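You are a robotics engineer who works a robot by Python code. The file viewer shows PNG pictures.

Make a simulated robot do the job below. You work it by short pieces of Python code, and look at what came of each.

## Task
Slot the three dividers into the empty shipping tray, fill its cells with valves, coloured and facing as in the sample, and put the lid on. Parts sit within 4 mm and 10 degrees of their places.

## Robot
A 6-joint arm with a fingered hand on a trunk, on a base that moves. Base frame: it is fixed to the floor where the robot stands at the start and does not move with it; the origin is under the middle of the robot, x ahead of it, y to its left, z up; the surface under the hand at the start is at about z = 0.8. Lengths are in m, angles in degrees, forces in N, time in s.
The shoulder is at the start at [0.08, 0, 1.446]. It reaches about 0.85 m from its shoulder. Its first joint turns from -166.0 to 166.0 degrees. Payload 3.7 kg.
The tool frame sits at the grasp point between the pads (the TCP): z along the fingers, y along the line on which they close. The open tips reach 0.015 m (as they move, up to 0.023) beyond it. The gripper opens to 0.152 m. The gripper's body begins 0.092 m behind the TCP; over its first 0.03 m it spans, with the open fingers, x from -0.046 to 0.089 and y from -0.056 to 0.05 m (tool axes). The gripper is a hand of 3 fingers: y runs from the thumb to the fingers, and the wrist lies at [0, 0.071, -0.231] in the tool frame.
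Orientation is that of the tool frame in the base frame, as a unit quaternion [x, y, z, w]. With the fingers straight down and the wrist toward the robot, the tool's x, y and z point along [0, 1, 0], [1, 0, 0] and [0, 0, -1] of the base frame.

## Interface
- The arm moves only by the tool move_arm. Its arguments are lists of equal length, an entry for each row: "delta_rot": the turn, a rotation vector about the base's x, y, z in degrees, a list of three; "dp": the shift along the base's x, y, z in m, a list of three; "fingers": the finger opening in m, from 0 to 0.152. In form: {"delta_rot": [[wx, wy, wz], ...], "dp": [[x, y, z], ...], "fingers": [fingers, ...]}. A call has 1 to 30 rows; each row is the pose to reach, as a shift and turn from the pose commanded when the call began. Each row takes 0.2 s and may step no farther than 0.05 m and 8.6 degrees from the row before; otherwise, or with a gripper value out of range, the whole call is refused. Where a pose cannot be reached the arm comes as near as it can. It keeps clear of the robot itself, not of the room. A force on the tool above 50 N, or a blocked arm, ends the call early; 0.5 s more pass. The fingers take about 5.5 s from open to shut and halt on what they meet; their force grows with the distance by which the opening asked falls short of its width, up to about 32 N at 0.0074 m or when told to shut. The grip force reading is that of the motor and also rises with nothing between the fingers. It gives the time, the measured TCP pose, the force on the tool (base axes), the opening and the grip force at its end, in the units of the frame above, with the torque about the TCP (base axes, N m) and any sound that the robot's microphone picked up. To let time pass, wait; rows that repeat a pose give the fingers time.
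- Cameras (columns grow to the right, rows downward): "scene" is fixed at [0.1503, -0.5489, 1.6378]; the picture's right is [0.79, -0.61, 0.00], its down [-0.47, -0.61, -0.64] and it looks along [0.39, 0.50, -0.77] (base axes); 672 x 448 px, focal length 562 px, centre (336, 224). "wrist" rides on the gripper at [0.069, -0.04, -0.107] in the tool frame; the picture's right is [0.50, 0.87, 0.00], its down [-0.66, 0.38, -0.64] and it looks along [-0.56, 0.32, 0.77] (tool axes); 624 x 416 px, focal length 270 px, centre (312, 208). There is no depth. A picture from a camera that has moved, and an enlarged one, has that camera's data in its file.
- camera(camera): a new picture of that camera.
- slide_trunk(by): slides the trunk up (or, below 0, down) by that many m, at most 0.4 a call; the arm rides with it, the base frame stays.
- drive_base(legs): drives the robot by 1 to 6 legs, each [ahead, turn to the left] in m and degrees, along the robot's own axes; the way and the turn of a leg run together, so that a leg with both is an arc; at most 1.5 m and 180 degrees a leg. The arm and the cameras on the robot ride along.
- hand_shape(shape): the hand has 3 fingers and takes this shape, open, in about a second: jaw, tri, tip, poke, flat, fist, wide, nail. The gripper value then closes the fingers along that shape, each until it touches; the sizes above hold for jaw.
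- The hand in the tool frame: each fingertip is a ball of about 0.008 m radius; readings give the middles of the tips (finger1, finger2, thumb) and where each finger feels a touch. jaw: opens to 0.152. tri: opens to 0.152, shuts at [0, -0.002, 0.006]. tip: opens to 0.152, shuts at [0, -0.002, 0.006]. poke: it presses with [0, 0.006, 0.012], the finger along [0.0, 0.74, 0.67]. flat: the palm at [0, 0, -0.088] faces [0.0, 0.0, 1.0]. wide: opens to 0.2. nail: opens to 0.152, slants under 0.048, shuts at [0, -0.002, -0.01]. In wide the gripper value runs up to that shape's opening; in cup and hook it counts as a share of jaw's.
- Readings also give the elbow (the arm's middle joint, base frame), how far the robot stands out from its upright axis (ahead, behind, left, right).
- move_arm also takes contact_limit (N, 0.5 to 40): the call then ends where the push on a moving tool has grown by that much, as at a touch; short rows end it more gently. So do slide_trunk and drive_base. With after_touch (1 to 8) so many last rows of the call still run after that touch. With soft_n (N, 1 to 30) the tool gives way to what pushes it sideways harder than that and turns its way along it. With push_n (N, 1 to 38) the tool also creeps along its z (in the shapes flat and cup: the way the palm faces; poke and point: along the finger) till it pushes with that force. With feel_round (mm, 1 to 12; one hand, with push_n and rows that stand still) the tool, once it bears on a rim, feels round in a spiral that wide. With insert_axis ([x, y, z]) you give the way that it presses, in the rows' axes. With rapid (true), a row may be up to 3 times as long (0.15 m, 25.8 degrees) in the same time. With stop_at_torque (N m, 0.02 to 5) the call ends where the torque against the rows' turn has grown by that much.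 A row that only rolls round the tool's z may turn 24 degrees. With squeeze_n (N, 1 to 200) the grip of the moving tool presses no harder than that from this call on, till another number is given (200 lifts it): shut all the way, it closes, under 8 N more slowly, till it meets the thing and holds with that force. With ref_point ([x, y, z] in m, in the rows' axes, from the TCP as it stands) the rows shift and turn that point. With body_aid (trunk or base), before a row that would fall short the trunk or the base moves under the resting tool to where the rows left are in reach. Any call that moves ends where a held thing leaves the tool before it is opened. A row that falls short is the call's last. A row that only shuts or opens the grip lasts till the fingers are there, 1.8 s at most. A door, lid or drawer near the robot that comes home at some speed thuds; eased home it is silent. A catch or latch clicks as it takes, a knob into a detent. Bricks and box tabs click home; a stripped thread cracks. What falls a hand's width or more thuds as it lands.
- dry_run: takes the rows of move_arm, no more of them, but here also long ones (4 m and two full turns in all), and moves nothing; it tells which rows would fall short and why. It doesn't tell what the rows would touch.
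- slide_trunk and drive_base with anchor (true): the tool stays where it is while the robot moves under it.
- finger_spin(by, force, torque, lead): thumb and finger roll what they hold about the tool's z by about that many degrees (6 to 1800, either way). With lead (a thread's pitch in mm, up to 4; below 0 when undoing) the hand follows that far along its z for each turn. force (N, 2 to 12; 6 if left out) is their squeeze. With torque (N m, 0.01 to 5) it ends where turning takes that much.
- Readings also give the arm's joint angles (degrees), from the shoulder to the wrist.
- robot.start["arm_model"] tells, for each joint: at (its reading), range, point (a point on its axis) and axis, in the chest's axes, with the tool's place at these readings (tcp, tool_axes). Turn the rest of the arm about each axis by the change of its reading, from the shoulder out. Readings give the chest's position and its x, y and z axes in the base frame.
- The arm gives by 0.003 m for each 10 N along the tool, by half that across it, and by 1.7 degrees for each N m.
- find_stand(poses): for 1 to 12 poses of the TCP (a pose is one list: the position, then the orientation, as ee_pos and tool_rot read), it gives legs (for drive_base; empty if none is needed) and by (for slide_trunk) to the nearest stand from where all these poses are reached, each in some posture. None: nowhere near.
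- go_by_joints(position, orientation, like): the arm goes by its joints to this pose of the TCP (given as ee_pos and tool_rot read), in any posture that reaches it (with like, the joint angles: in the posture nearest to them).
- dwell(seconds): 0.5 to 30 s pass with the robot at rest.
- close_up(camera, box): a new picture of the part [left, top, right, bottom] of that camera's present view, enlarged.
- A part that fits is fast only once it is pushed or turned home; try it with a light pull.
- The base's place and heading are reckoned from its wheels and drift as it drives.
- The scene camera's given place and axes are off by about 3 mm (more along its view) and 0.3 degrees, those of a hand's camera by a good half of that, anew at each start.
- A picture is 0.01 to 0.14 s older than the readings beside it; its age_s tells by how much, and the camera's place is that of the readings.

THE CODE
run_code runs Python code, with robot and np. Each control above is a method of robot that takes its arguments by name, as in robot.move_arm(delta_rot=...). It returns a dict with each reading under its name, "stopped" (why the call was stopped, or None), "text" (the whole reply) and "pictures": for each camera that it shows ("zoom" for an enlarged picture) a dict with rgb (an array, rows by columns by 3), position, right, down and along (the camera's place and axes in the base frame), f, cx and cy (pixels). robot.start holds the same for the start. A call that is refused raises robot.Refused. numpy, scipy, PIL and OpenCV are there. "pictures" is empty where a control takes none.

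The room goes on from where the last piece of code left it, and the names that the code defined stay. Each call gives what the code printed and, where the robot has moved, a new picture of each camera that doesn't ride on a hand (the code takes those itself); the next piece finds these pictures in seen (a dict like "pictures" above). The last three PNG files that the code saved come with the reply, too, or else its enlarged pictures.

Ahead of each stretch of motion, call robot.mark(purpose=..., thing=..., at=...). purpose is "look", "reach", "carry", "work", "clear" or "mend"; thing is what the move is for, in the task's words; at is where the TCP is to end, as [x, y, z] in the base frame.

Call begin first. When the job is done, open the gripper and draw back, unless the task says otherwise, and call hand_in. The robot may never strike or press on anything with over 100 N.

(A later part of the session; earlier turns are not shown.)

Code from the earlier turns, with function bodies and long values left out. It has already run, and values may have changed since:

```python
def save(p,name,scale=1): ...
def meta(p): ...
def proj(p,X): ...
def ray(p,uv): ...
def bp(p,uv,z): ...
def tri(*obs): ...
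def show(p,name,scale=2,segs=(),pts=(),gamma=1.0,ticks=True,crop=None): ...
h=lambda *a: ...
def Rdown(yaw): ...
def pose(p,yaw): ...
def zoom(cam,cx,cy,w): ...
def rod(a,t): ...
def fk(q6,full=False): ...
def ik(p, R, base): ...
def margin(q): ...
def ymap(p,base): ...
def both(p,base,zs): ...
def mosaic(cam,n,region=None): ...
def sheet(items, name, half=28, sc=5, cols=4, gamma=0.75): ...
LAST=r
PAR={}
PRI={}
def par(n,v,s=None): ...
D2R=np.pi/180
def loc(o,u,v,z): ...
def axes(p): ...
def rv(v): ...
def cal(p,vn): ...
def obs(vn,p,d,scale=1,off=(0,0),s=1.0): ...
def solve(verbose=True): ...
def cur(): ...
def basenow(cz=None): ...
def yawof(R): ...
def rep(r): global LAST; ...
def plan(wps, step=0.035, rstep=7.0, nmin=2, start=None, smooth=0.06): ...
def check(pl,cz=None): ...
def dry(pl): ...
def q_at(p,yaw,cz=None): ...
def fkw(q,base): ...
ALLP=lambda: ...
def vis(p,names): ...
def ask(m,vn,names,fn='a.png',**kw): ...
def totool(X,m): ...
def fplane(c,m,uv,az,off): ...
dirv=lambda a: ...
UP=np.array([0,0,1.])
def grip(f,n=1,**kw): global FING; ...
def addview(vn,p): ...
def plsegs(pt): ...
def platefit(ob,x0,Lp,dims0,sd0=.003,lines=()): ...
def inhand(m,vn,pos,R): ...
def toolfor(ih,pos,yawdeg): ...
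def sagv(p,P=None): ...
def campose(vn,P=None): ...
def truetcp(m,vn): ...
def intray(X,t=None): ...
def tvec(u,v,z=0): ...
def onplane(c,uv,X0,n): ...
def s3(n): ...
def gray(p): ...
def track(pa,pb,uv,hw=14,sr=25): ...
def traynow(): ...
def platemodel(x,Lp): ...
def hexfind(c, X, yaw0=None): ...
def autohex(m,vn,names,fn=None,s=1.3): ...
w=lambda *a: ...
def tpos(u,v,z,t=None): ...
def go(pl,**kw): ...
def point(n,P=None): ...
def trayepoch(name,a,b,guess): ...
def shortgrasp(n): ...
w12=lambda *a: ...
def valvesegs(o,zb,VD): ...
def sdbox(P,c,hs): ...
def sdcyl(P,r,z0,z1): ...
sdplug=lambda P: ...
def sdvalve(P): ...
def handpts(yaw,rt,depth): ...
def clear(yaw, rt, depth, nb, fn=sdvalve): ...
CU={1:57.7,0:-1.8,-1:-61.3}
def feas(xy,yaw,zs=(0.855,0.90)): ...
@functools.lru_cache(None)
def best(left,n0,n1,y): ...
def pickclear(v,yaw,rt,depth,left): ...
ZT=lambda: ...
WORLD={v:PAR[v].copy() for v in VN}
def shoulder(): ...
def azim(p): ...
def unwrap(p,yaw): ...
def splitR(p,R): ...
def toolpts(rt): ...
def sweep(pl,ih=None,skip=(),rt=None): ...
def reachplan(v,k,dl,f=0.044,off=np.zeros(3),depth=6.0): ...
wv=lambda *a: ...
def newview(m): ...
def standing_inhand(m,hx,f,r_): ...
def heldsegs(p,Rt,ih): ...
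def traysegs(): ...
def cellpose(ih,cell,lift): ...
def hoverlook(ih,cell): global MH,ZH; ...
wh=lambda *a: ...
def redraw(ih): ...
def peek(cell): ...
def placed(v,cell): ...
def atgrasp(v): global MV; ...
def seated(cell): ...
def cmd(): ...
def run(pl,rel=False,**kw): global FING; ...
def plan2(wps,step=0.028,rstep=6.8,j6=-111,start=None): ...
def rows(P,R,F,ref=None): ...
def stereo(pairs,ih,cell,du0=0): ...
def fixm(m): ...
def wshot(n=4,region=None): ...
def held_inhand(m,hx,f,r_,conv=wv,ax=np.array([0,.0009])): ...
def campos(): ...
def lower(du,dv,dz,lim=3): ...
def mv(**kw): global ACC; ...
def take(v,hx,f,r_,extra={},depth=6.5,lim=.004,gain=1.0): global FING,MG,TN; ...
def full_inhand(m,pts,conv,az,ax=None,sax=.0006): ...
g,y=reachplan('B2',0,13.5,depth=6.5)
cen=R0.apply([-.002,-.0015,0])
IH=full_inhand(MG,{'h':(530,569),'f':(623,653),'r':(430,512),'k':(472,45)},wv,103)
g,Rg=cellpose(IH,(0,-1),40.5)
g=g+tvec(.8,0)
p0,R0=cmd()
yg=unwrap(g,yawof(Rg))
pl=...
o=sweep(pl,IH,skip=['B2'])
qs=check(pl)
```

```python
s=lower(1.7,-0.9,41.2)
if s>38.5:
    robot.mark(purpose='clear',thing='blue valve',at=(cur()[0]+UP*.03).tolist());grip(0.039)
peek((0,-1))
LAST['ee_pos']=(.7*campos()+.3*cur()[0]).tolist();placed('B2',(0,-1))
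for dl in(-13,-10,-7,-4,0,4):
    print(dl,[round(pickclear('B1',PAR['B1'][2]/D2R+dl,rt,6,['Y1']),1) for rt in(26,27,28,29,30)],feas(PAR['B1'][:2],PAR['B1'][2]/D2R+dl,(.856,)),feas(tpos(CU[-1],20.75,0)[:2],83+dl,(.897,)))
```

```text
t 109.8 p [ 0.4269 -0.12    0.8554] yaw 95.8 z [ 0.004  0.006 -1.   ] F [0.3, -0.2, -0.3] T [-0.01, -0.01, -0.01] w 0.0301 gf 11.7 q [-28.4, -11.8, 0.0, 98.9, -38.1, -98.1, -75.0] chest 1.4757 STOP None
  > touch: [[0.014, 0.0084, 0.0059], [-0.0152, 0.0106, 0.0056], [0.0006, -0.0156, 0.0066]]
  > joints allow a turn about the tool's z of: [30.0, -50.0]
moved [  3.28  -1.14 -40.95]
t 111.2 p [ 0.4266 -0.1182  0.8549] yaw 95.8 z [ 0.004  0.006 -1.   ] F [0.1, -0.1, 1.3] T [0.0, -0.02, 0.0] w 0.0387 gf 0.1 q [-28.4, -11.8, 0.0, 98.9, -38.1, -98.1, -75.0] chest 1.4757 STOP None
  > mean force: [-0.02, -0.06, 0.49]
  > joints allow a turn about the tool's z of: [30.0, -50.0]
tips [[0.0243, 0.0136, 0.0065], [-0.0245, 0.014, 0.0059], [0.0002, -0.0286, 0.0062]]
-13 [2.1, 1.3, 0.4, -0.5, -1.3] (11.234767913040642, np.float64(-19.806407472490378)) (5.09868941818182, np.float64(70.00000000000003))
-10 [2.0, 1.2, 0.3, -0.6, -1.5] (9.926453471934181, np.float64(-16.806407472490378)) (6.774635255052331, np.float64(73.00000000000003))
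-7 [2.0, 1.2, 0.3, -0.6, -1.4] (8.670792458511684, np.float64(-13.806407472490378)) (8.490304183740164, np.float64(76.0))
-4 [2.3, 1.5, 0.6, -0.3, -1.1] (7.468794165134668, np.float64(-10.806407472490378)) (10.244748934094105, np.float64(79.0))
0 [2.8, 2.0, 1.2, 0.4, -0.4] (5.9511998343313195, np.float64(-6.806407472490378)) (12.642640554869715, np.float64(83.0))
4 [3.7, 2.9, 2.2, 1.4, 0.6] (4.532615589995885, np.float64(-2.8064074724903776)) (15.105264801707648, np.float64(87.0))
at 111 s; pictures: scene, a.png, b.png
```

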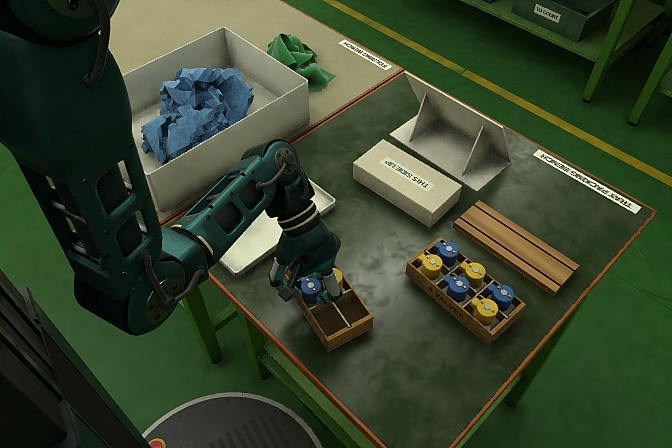

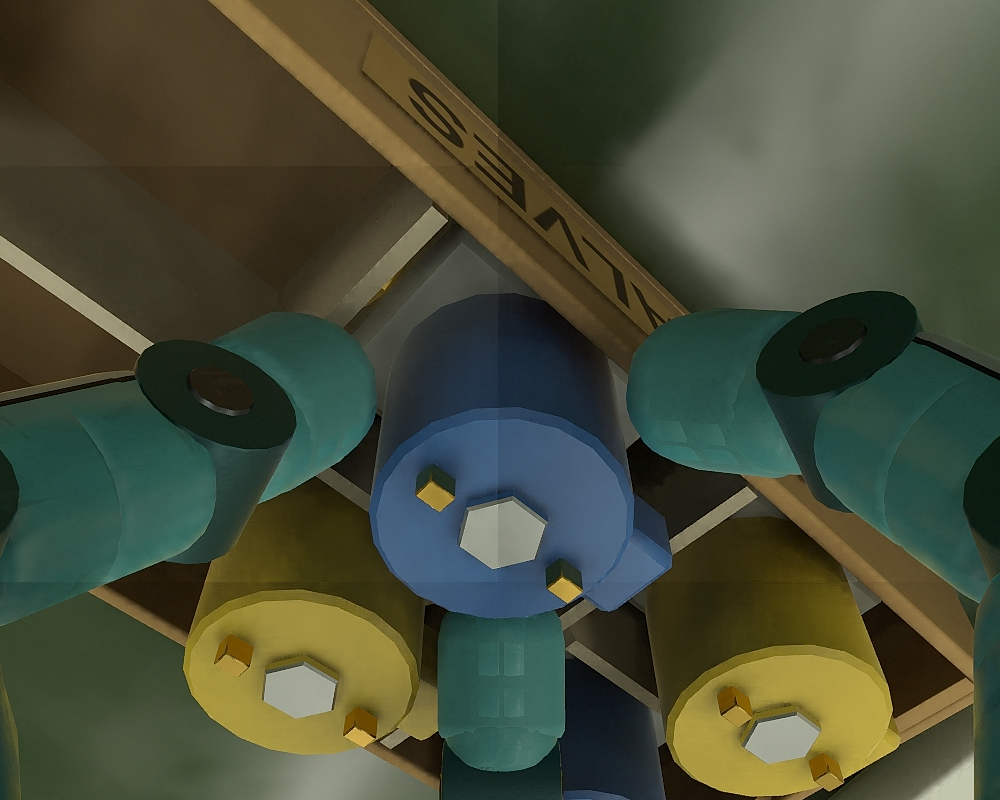

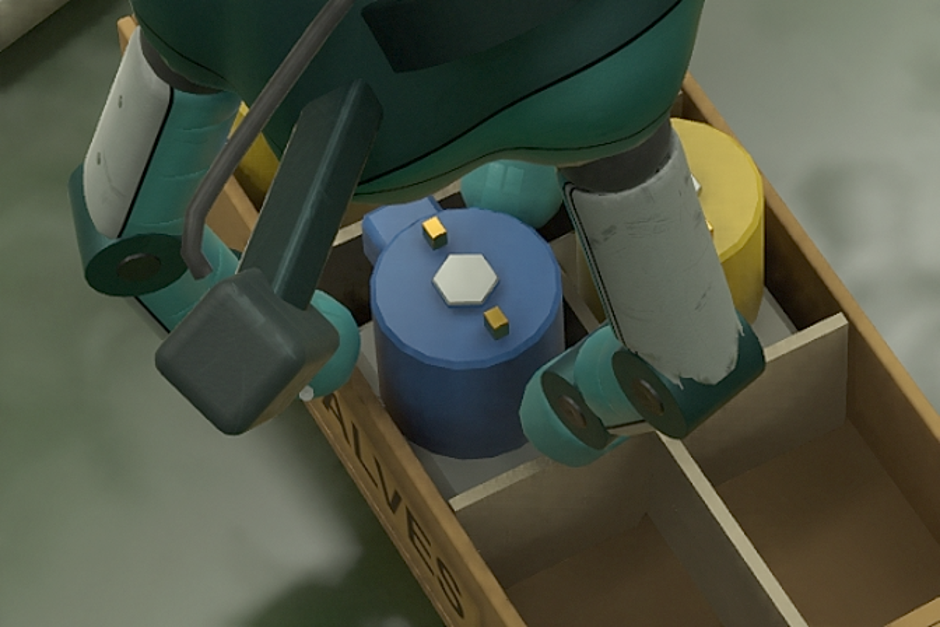

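```python
g,y=reachplan('B1',0,4,depth=6.0,off=dirv(-10)*.0005);print(g,y);p0,R0=cmd()
pl=plan2([(p0+UP*.027,None,None),(p0+[0,.03,.05],yawof(R0)-4,None),(g+[0,-.004,.034],y+2,0.039),(g+UP*.018,y,None),(g,None,None)],step=.02,rstep=7.5,j6=-113);o=sweep(pl);qs=check(pl)
if min([v[0] for k,v in o.items() if v[1]>2.5]+[9])>1.2 and qs[:,4].min()>-114:
    robot.mark(purpose='reach',thing='blue valve',at=g.tolist());go(pl);atgrasp('B1')
    dT,TC1,TC2=traynow();TN=PAR['t']+dT;show(zoom('scene',322,295,170),'b.png',gamma=.7,scale=1.5);print(seated((1,1)),seated((1,-1)),seated((0,1)),seated((0,-1)))
```

```text
[0.4217 0.1193 0.8554] -2.8064074724903776
lean max 27.0
clearances mm (row): {('hand', 'Y2'): (16.9, 0.0), ('hand', 'Y3'): (2.7, 0.0), ('hand', 'B2'): (1.7, 0.3), ('hand', 'B3'): (4.4, 0.0), ('hand', 'tray'): (3.1, 0.0), ('hand', 'B1'): (2.0, 20.7), ('hand', 'Y1'): (3.2, 20.7)}
rows 21 min [ -48.  -15.   67.  -39. -113.  -78.] max [-28.  15. 113.  30. -99.  49.] maxstep [ 4.  6. 12.  6.  4. 12.] end [ -48.   15.   67.   29. -111.   48.]
rows 21 min [ -48.  -15.   67.  -39. -113.  -78.] max [-28.  15. 113.  30. -99.  49.] maxstep [ 4.  6. 12.  6.  4. 12.] end [ -48.   15.   67.   29. -111.   48.]
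t 115.7 p [0.4195 0.1179 0.855 ] yaw -3.1 z [-0.003 -0.006 -1.   ] F [0.7, 0.3, -1.0] T [0.02, 0.0, -0.01] w 0.0395 gf 0.1 q [-47.9, 15.3, 0.0, 66.8, 28.9, -110.4, 48.5] chest 1.4757 STOP None
  > joints allow a turn about the tool's z of: [120.0, -10.0]
[[0.0243, 0.0136, 0.0065], [-0.0245, 0.014, 0.0059], [0.0002, -0.0286, 0.0062]]
A [ 2.38 -0.09] 0.99; B [2.42 0.  ] 0.98; D [ 2.48 -0.1 ] 0.99; Db [ 2.57 -0.05] 0.94; Cb [ 2.5  -0.08] 0.9; 
tray shift [ 2.46 -0.05] 0.03
(array([-0.85,  2.45,  0.  ]), 77) (array([-1.22,  0.04,  0.  ]), 79) (array([-0.78, -0.85,  0.  ]), 79) (array([1.07, 0.19, 0.  ]), 78)
at 116 s; pictures: scene, a.png, b.png
```

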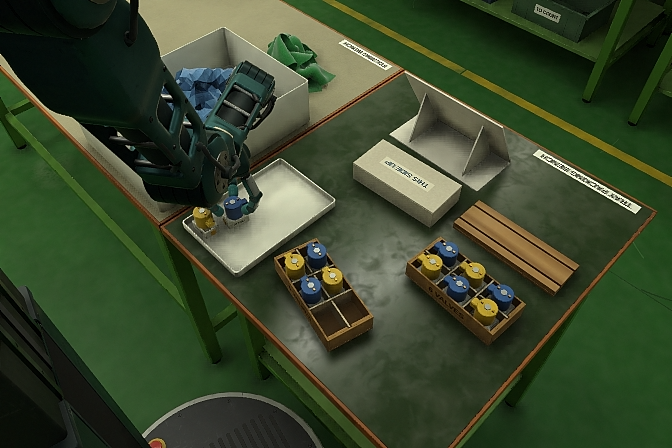

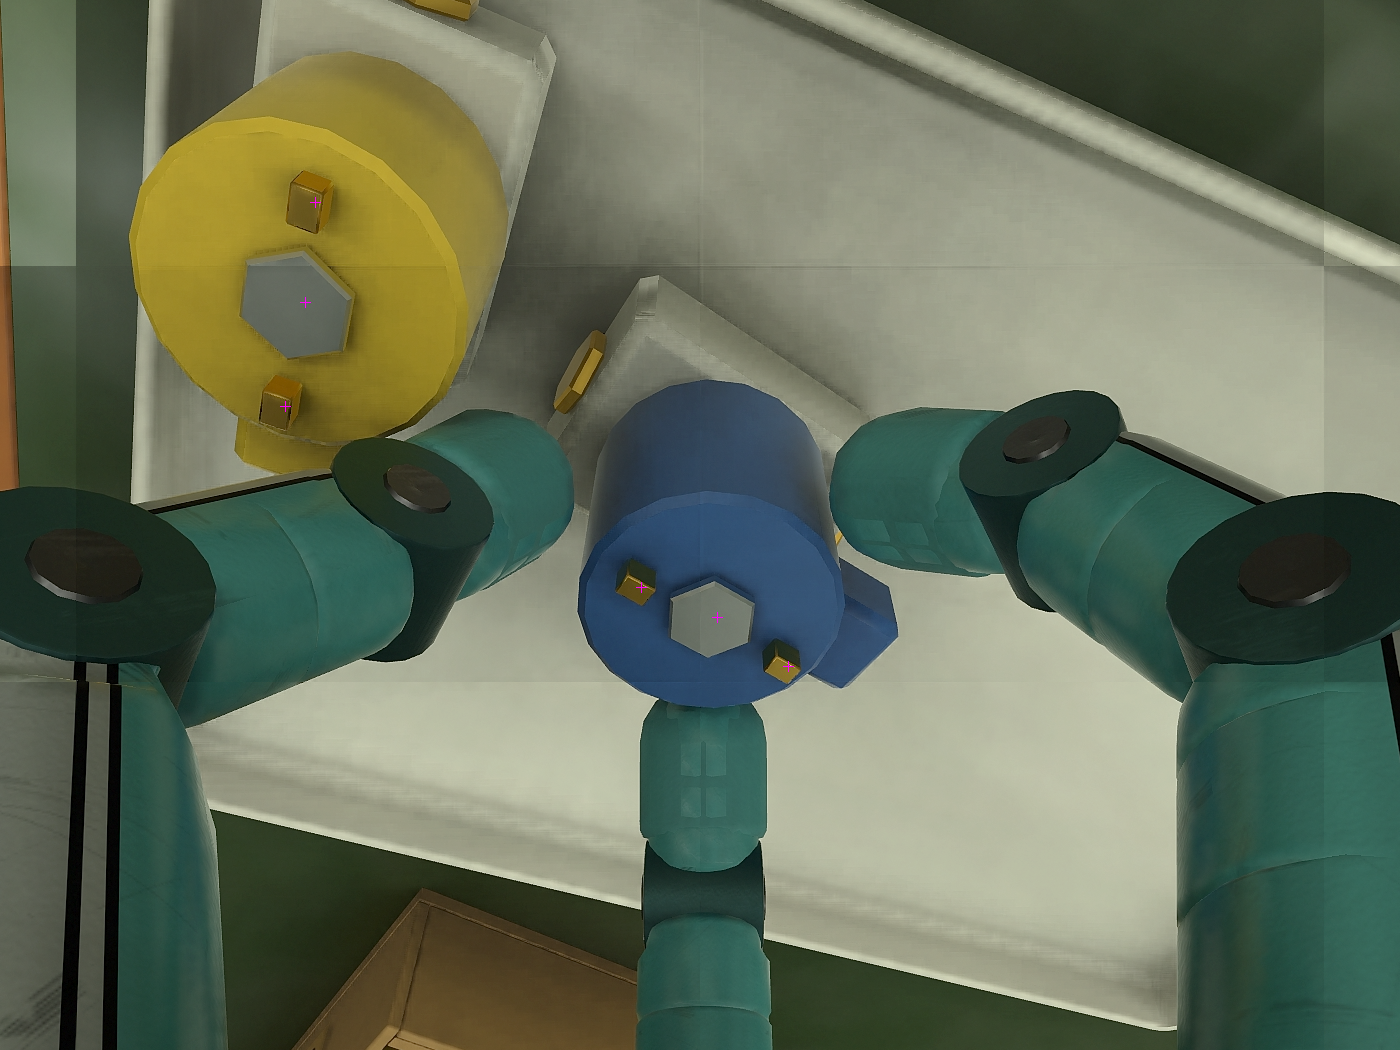

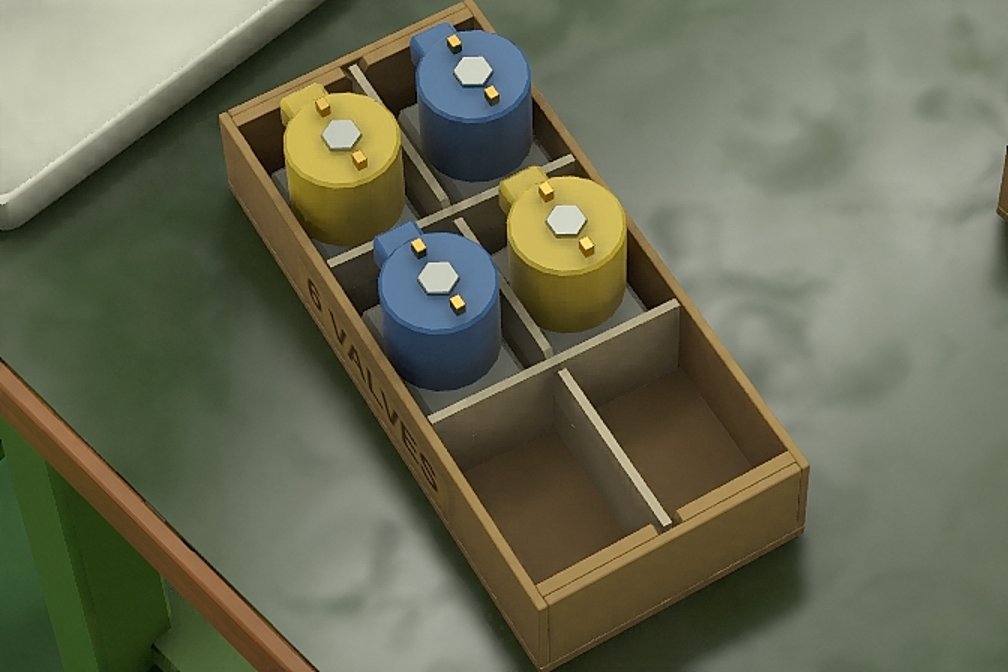

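```python
take('B1',(711,619),(783,669),(635,591),{'Y1.h':(294,307),'Y1.f':(277,411),'Y1.r':(304,207)},depth=6.3,gain=.8)
```

```text
rms 0.65 [('scene', 't.Ag', array([2.2, 0.2])), ('w3', 'L.2', array([3.9, 0.7])), ('w9', 'lid.C', array([-1.,  3.])), ('scene', 't3.Ag', array([ 3.8, -0.4])), ('w17', 't3.Ag', array([-1.2,  2.6])), ('w19', 'B2.f', array([0.5, 2.5])), ('w19', 't4.Ab', array([-0.5, -4. ]))]
B1 [420.98 118.92  -6.38] +- [0.31 0.53 0.53]
he [-0.64  0.73 -4.07 -0.1   0.12 -0.03] +- [0.23 0.33 0.51 0.05 0.06 0.05]
v_w32 [ 0.38  0.29 -0.26  0.02 -0.04 -0.01] +- [0.32 0.35 0.33 0.08 0.08 0.08]
offset [0.0005 0.0014 0.0004]
t 116.9 p [0.4201 0.121  0.8538] yaw -2.9 z [-0.003 -0.003 -1.   ] F [-0.1, -0.3, -0.4] T [-0.01, 0.01, 0.02] w 0.0358 gf 12.0 q [-48.1, 15.5, 0.0, 66.5, 29.0, -110.1, 48.4] chest 1.4757 STOP None
  > touch: [[0.0152, 0.0084, 0.0056], [-0.0143, 0.0079, 0.0051], [0.0017, -0.018, 0.0052]]
  > joints allow a turn about the tool's z of: [120.0, -10.0]
[[0.0182, 0.0107, 0.0051], [-0.0191, 0.011, 0.0055], [-0.0003, -0.0233, 0.0054]]
at 117 s; pictures: scene, a.png
```

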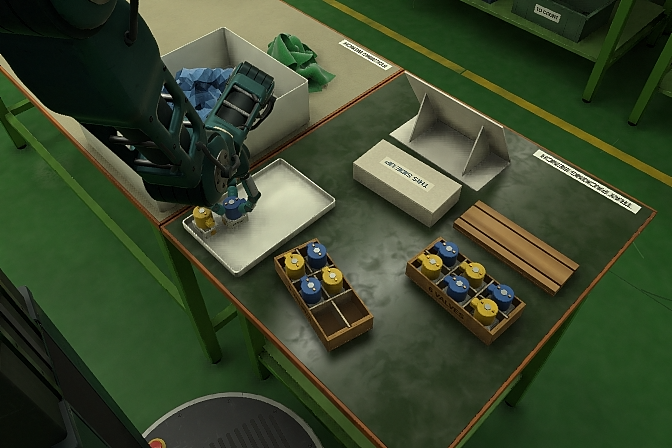

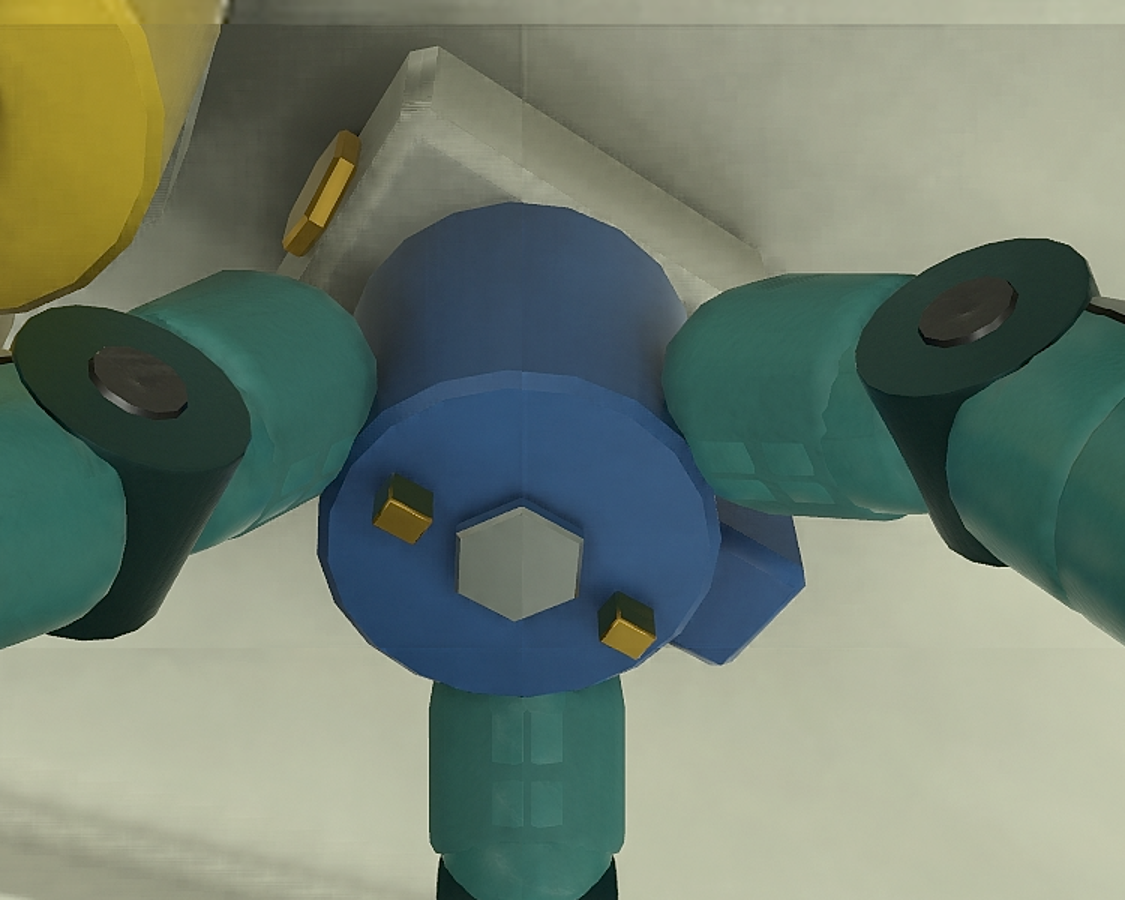

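```python
IH=full_inhand(MG,{'h':(519,565),'f':(629,638),'r':(403,521),'k':(425,49)},wv,93)
WORLD['B2'][:2]=tpos(-.7,-20.55,0)[:2]
g,Rg=cellpose(IH,(-1,1),40.5);g=g+tvec(-.4,0);p0,R0=cmd();yg=unwrap(g,yawof(Rg));print(g,yg)
pl=plan2([(p0+[.002,0,.024],None,None),(p0+[.016,-.05,.074],yawof(R0)+15,None),(g+[0,.022,.036],Rg,None),(g+UP*.014,None,None),(g,None,None)],step=.024,rstep=7.5,j6=-113);o=sweep(pl,IH,skip=['B1']);qs=check(pl)
if min([v[0] for v in o.values()]+[9])>3 and qs[:,4].min()>-114:
    robot.mark(purpose='carry',thing='blue valve',at=(g-UP*.04).tolist());go(pl);hoverlook(IH,(-1,1));print('off command',cur()[0]-cmd()[0],LAST['fingertips'])
```

```text
in tool [ 0.0003  0.0005 -0.0015] tilt [-0.3  0.2] az 92.9 res [ 0.   0.7 -0.7 -0.6  0.2  0.  -0.   0.1  1.9  1.3 -0.1  0.1]
[ 0.4608 -0.1863  0.8953] 85.8511311480687
lean max 31.0
clearances mm (row): {('hand', 'Y1'): (2.5, 0.0), ('held', 'Y1'): (17.5, 0.0), ('held', 'B3'): (18.4, 12.9), ('held', 'Y2'): (16.7, 12.9), ('held', 'Y3'): (17.6, 18.4), ('held', 'B2'): (20.4, 15.3), ('held', 'tray'): (8.2, 20.7)}
rows 21 min [ -48.  -16.   69.  -42. -113.  -89.] max [ -11.   15.  118.   30. -100.   49.] maxstep [ 6.  5. 12.  7.  4. 12.] end [ -11.   -7.  103.  -41. -100.  -87.]
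at 117 s; pictures: none, as the robot has not moved
```

```python
robot.mark(purpose='carry',thing='blue valve',at=(g-UP*.04).tolist());go(pl);hoverlook(IH,(-1,1));print('off command',cur()[0]-cmd()[0],LAST['fingertips'])
```

```text
rows 21 min [ -48.  -16.   69.  -42. -113.  -89.] max [ -11.   15.  118.   30. -100.   49.] maxstep [ 6.  5. 12.  7.  4. 12.] end [ -11.   -7.  103.  -41. -100.  -87.]
t 121.6 p [ 0.4625 -0.1865  0.8952] yaw 86.0 z [-0.    -0.006 -1.   ] F [0.3, -0.1, -1.2] T [-0.01, -0.03, 0.0] w 0.0352 gf 12.4 q [-11.0, -7.2, 0.0, 103.2, -40.5, -100.4, -86.9] chest 1.4757 STOP None
  > touch: [[0.0144, 0.0087, 0.0049], [-0.0141, 0.008, 0.0049], [0.001, -0.0176, 0.0047]]
  > joints allow a turn about the tool's z of: [20.0, -70.0]
top [-61.96  22.55  58.36] bottom [-62.    22.36   5.86] want -61.3 20.75
off command [ 0.0014 -0.0001  0.    ] [[0.0182, 0.0107, 0.0051], [-0.0191, 0.011, 0.0055], [-0.0003, -0.0233, 0.005]]
at 122 s; pictures: scene, a.png, b.png
```

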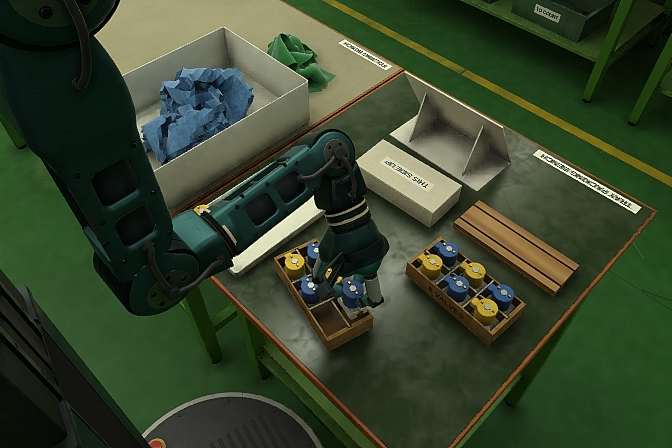

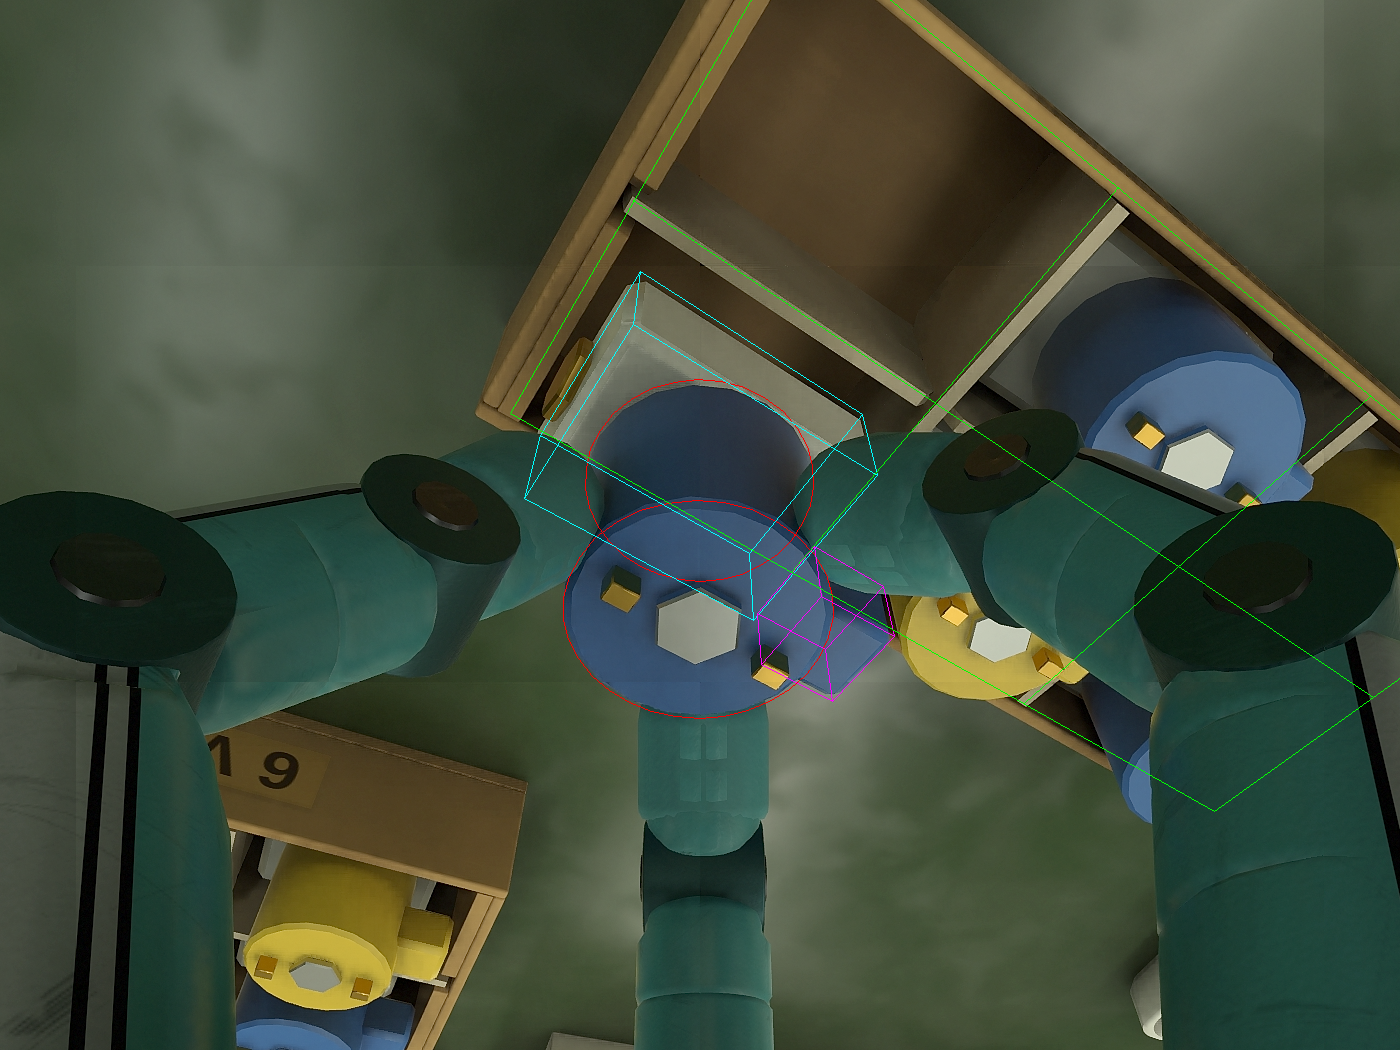

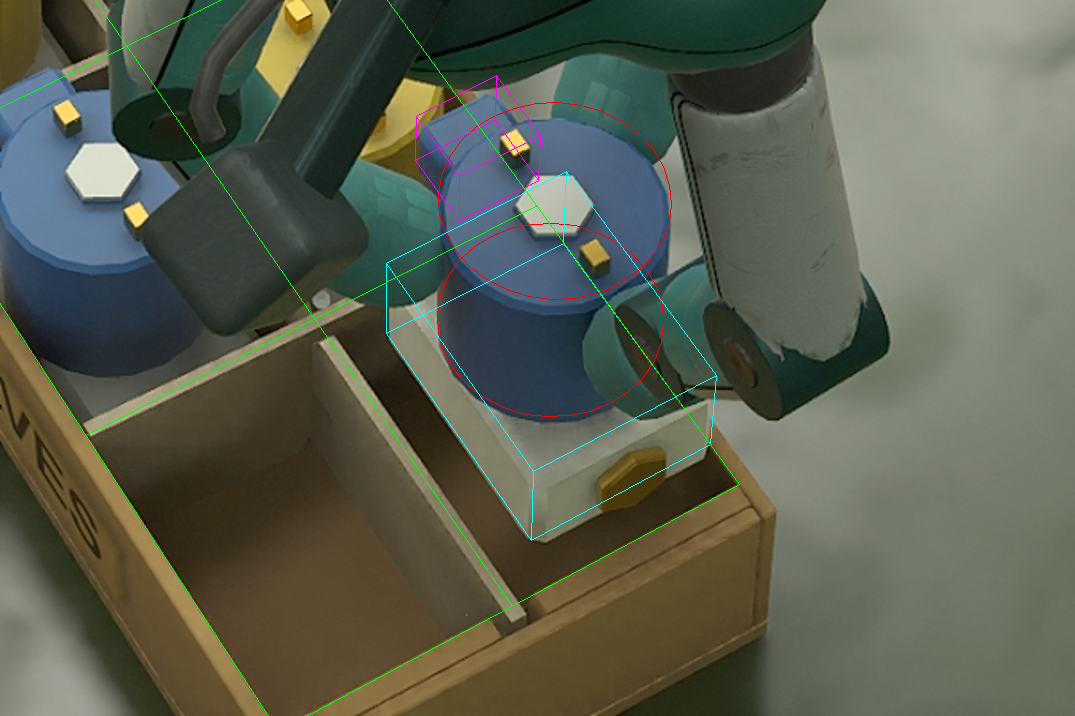

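```python
trayepoch('t5',TC1,TC2,TN)
par('h.10',tpos(-.73,-20.56,0)[:2],1);obs('scene',ZH,{'h.10':(102,171)},1.6)
obs(MH['vn'],MH,{'t5.C':(474,413),'s.A':(507,896),'s.Ab':(528,783),'h.0':(315,977),'h.10':(1197,462)},1,(548,150))
PRI['v_'+MH['vn']]=(np.zeros(6),np.array([.001]*3+[.1*D2R]*3))
solve(['t5','v_'+MH['vn']]);TN=PAR['t']+dT;print(TN[:2],TN[2]/D2R);redraw(IH)
```

```text
rms 0.64 [('scene', 't.Ag', array([2.3, 0.2])), ('w3', 'L.2', array([3.9, 0.7])), ('w9', 'lid.C', array([-1.,  3.])), ('scene', 't3.Ag', array([ 3.8, -0.4])), ('w17', 't3.Ag', array([-1.2,  2.6])), ('w19', 'B2.f', array([0.5, 2.5])), ('w19', 't4.Ab', array([-0.5, -4.1]))]
t5 [ 447.52 -121.95   82.84] +- [0.31 0.3  0.13]
v_w34 [-0.67 -1.16 -0.3  -0.05  0.03  0.01] +- [0.47 0.52 0.51 0.1  0.09 0.08]
[ 0.4476 -0.1218] 82.91543275486384
top [-63.36  21.96  57.94] bottom [-63.45  21.74   5.44]
at 122 s; pictures: a.png, b.png
```

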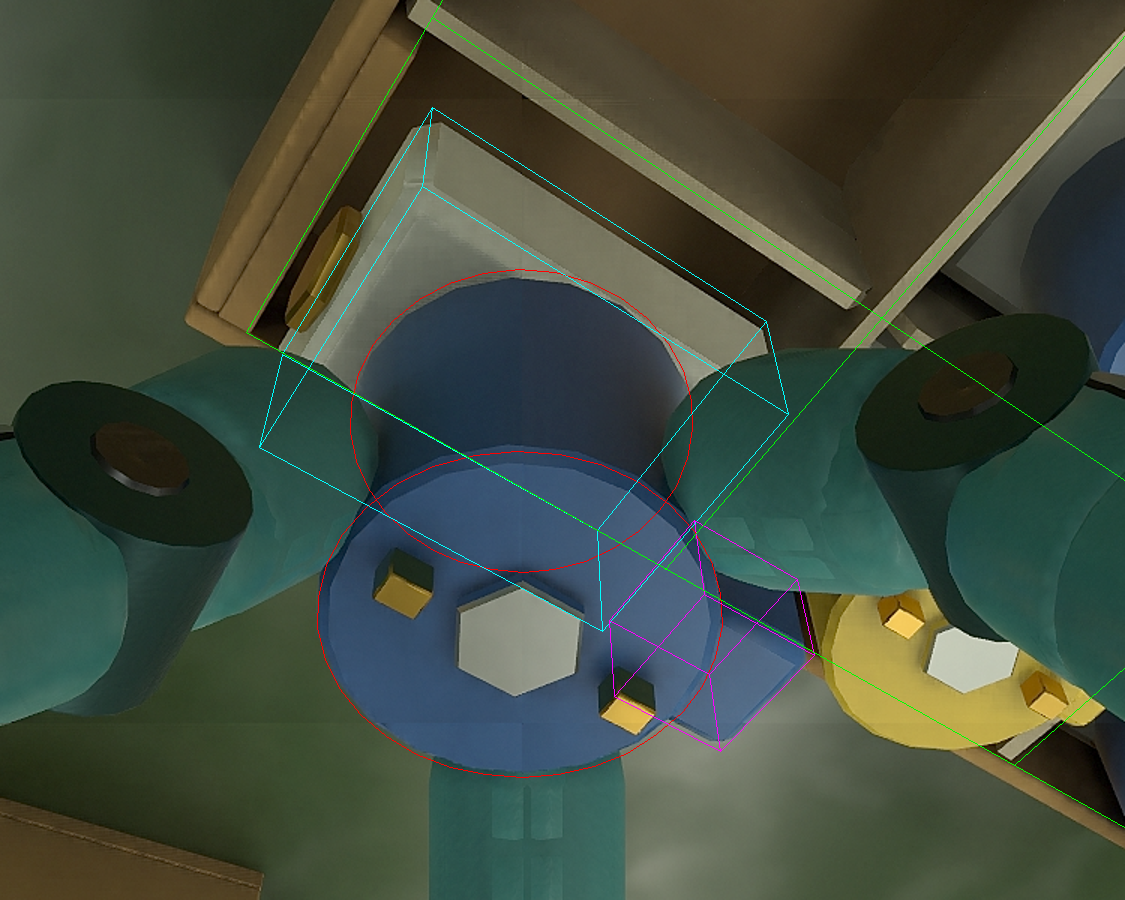

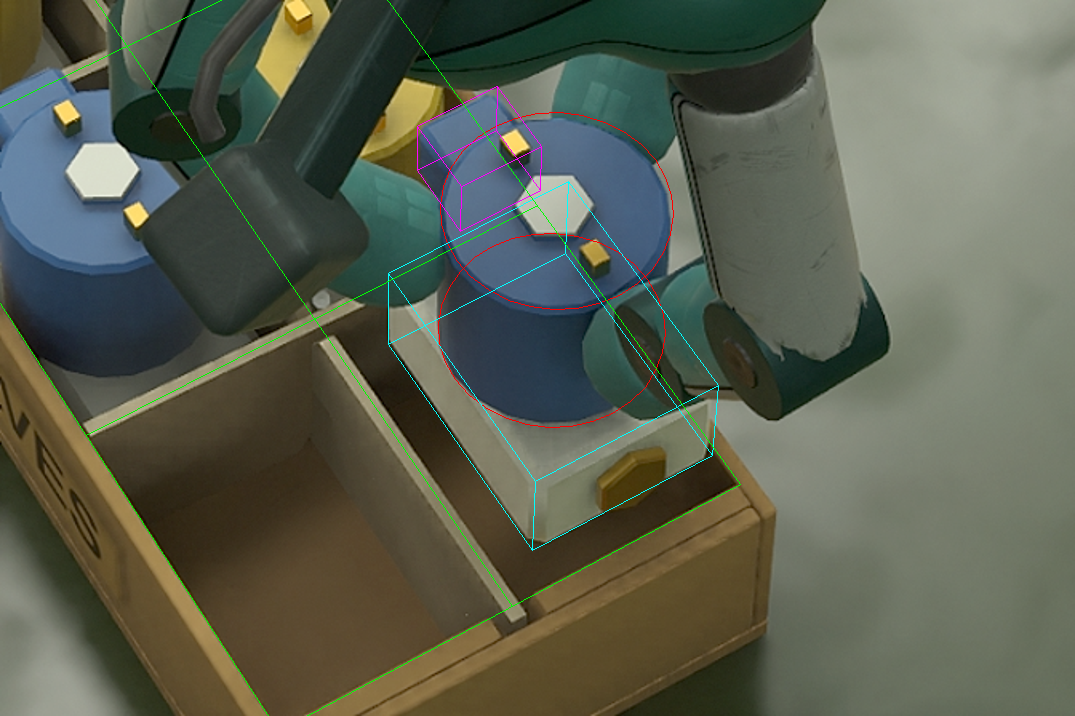

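```python
s=lower(1.7,-1.1,40.2)
if s>37.5:
    robot.mark(purpose='clear',thing='blue valve',at=(cur()[0]+UP*.03).tolist());grip(0.044)
peek((-1,1))
LAST['ee_pos']=(.7*campos()+.3*cur()[0]).tolist();placed('B1',(-1,1))
```

```text
t 124.3 p [ 0.459  -0.1847  0.8578] yaw 86.0 z [ 0.002 -0.006 -1.   ] F [-0.2, -0.9, -1.4] T [-0.01, 0.0, 0.0] w 0.036 gf 12.4 q [-11.5, -7.0, 0.0, 94.8, -39.8, -94.5, -81.1] chest 1.4757 STOP None
  > touch: [[0.0154, 0.0077, 0.0056], [-0.0147, 0.0073, 0.0049], [0.0011, -0.0181, 0.0039]]
  > joints allow a turn about the tool's z of: [40.0, -80.0]
moved [  1.07  -3.74 -37.51]
t 125.6 p [ 0.4591 -0.1833  0.8578] yaw 86.0 z [ 0.002 -0.006 -1.   ] F [-0.4, 0.2, -0.4] T [-0.02, -0.02, 0.0] w 0.0447 gf 0.0 q [-11.5, -6.9, 0.0, 94.7, -39.8, -94.5, -81.1] chest 1.4757 STOP None
  > mean force: [0.1, 0.1, -0.46]
  > joints allow a turn about the tool's z of: [40.0, -80.0]
tips [[0.0253, 0.0156, 0.0063], [-0.0255, 0.0154, 0.0046], [-0.0005, -0.0287, 0.0047]]
at 126 s; pictures: scene, a.png, b.png
```

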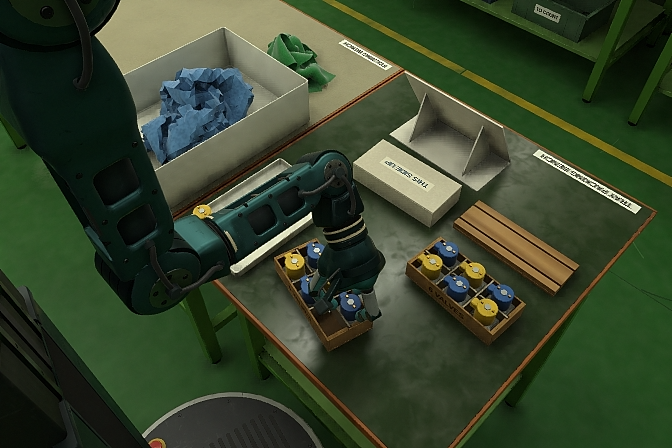

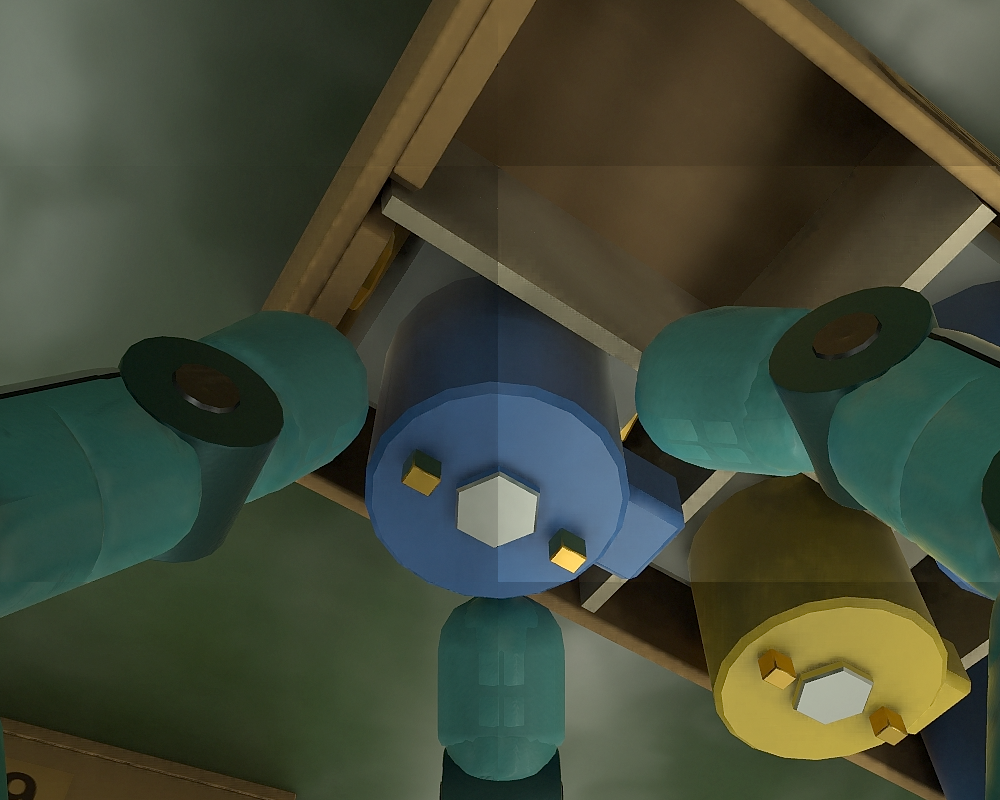

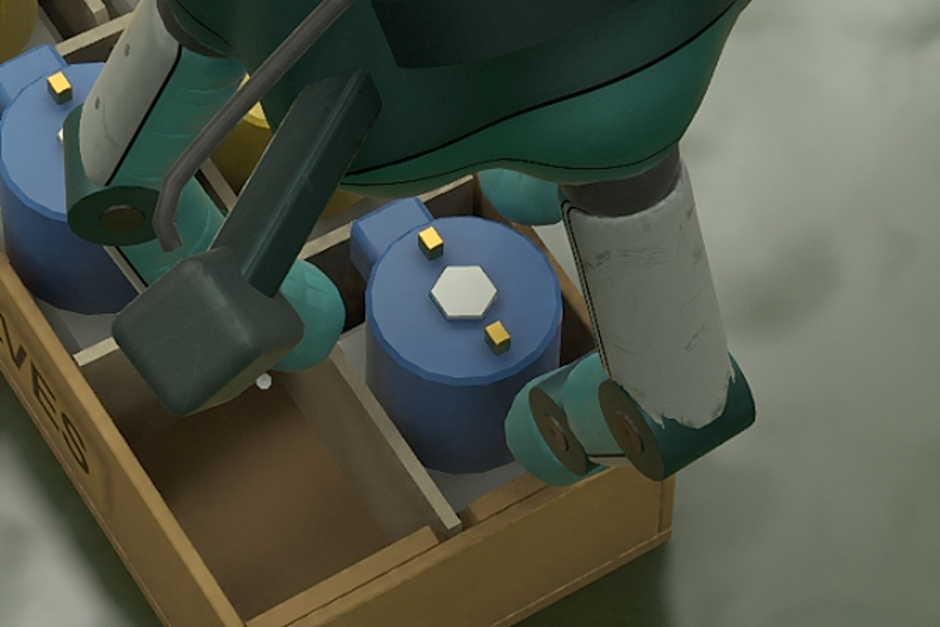

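```python
e,_=seated((-1,1));print(e);WORLD['B1'][:2]=tpos(CU[-1]+e[0],20.75+e[1],0)[:2]
g,y=reachplan('Y1',0,15,depth=6.3);print(g,y);p0,R0=cmd()
pl=plan2([(p0+UP*.026,None,None),(p0+[-.006,.022,.052],yawof(R0)-6,None),(g+[.002,-.008,.036],y+4,0.044),(g+UP*.018,y,None),(g,None,None)],step=.024,rstep=7.5,j6=-113);o=sweep(pl);qs=check(pl)
if min([v[0] for k,v in o.items() if v[1]>2.5]+[9])>1.5 and qs[:,4].min()>-114:
    robot.mark(purpose='reach',thing='yellow valve',at=g.tolist());go(pl);atgrasp('Y1')
    dT,TC1,TC2=traynow();TN=PAR['t']+dT;show(zoom('scene',322,295,170),'b.png',gamma=.7,scale=1.5);print(seated((0,1)),seated((0,-1)),seated((-1,1)))
```

```text
[-0.91 -1.86  0.  ]
[0.3652 0.1353 0.8551] -68.67040778880347
lean max 26.0
clearances mm (row): {('hand', 'Y3'): (23.6, 0.0), ('hand', 'B1'): (3.7, 0.7), ('hand', 'B2'): (12.7, 0.0), ('hand', 'tray'): (5.2, 0.0), ('hand', 'Y1'): (4.7, 25.2)}
rows 26 min [ -55.  -19.   91.  -41. -113.  -84.] max [-11.  -4. 117.  41. -71. 113.] maxstep [ 5.  3.  5.  7.  8. 12.] end [-55.  -4.  91.  37. -71. 110.]
rows 26 min [ -55.  -19.   91.  -41. -113.  -84.] max [-11.  -4. 117.  41. -71. 113.] maxstep [ 5.  3.  5.  7.  8. 12.] end [-55.  -4.  91.  37. -71. 110.]
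t 131.2 p [0.3638 0.1368 0.8543] yaw -68.9 z [ 0.003 -0.004 -1.   ] F [0.3, 1.0, -0.7] T [-0.01, 0.01, 0.03] w 0.0421 gf 0.1 q [-55.4, -3.6, 0.0, 90.7, 36.7, -69.9, 110.7] chest 1.4757 STOP None
  > joints allow a turn about the tool's z of: [40.0, -80.0]
[[0.0258, 0.0138, 0.0061], [-0.0258, 0.0147, 0.0054], [-0.0001, -0.0306, 0.0063]]
A [ 2.42 -0.08] 1.0; B [2.44 0.  ] 0.97; D [ 2.48 -0.12] 0.99; Db [ 2.6  -0.06] 0.92; Cb [ 2.5  -0.09] 0.9; 
tray shift [ 2.48 -0.06] 0.03
(array([-0.77, -0.88,  0.  ]), 80) (array([1.1 , 0.18, 0.  ]), 78) (array([-0.79, -1.93,  0.  ]), 79)
at 131 s; pictures: scene, a.png, b.png
```

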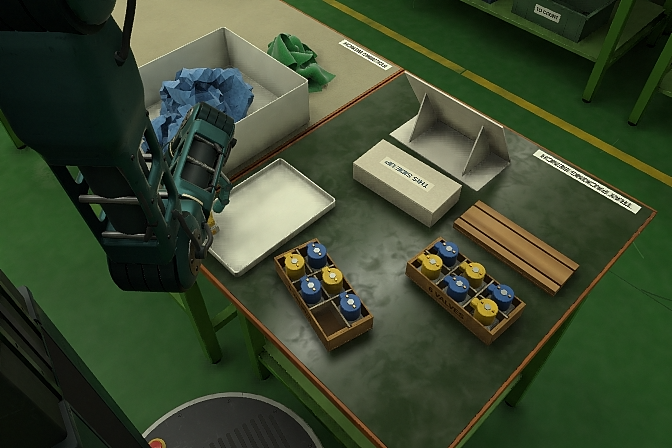

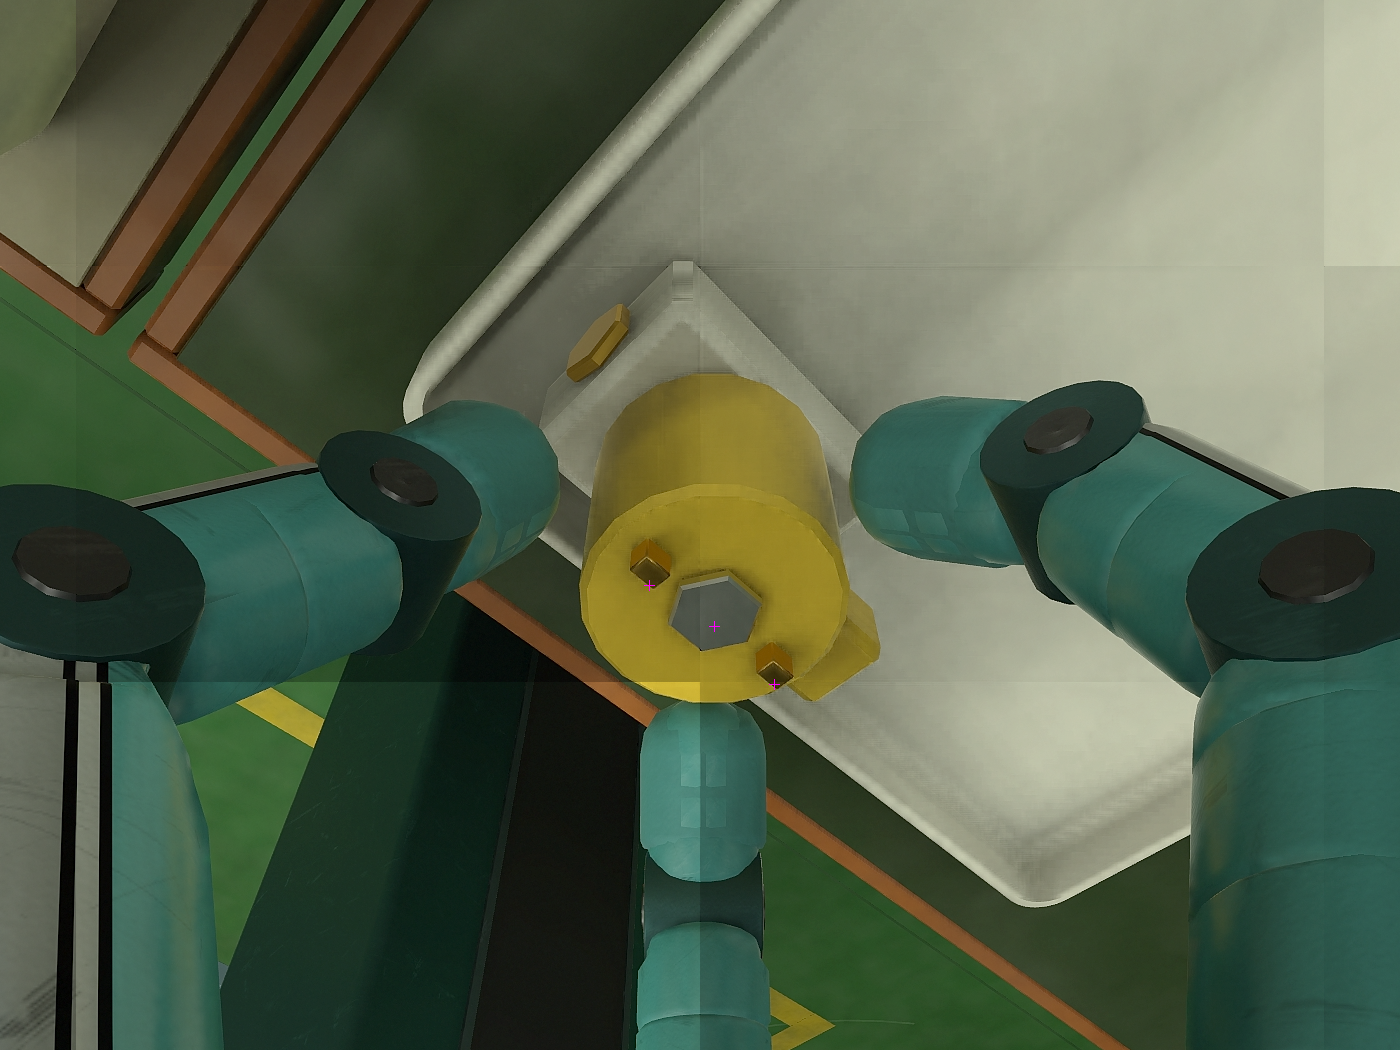

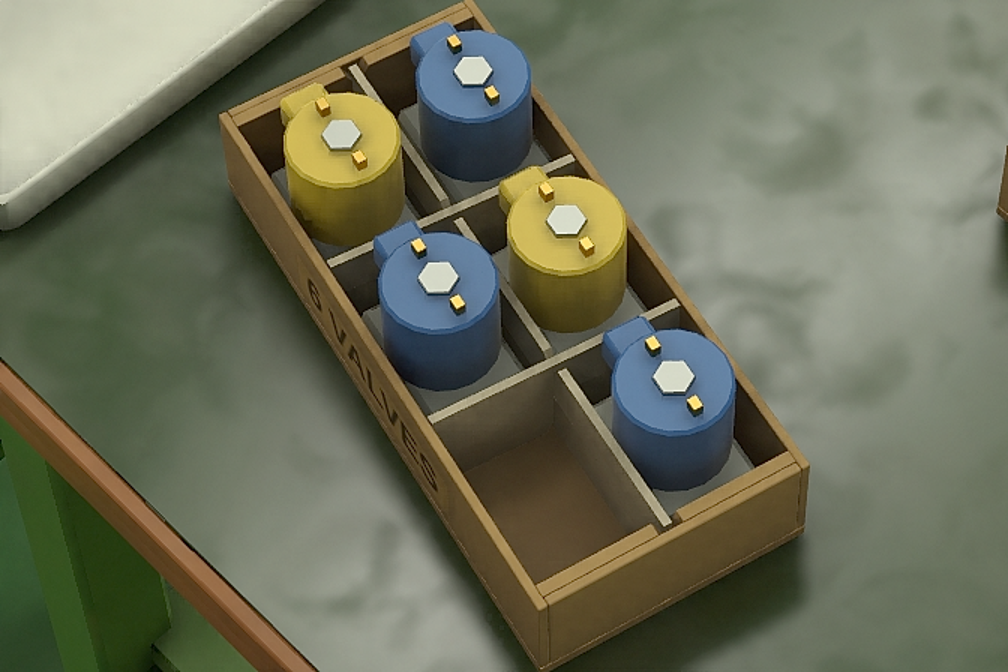

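```python
take('Y1',(715,614),(775,675),(651,573),depth=6.3,gain=.7)
```

```text
rms 0.64 [('scene', 't.Ag', array([2.3, 0.2])), ('w3', 'L.2', array([3.9, 0.7])), ('w9', 'lid.C', array([-1.,  3.])), ('scene', 't3.Ag', array([ 3.8, -0.4])), ('w17', 't3.Ag', array([-1.2,  2.5])), ('w19', 'B2.f', array([0.5, 2.4])), ('w19', 't4.Ab', array([-0.5, -4.1]))]
Y1 [365.36 135.15 -83.87] +- [0.35 0.56 0.29]
he [-0.62  0.81 -4.12 -0.09  0.1  -0.02] +- [0.22 0.32 0.5  0.05 0.06 0.05]
v_w35 [-0.53 -0.46  0.53 -0.04  0.04  0.01] +- [0.33 0.36 0.43 0.08 0.08 0.08]
offset [0.0018 0.0002 0.0003]
t 132.2 p [0.3642 0.137  0.8544] yaw -68.8 z [ 0.003 -0.004 -1.   ] F [0.4, -0.5, 0.4] T [-0.02, 0.01, -0.02] w 0.0347 gf 11.9 q [-55.1, -3.3, 0.0, 90.5, 36.8, -70.1, 110.4] chest 1.4756 STOP None
  > touch: [[0.0144, 0.0089, 0.0046], [-0.015, 0.0078, 0.0048], [-0.0002, -0.0175, 0.0043]]
  > joints allow a turn about the tool's z of: [40.0, -80.0]
[[0.0184, 0.0113, 0.0056], [-0.0201, 0.011, 0.0048], [0.0002, -0.0219, 0.0046]]
at 132 s; pictures: scene, a.png
```

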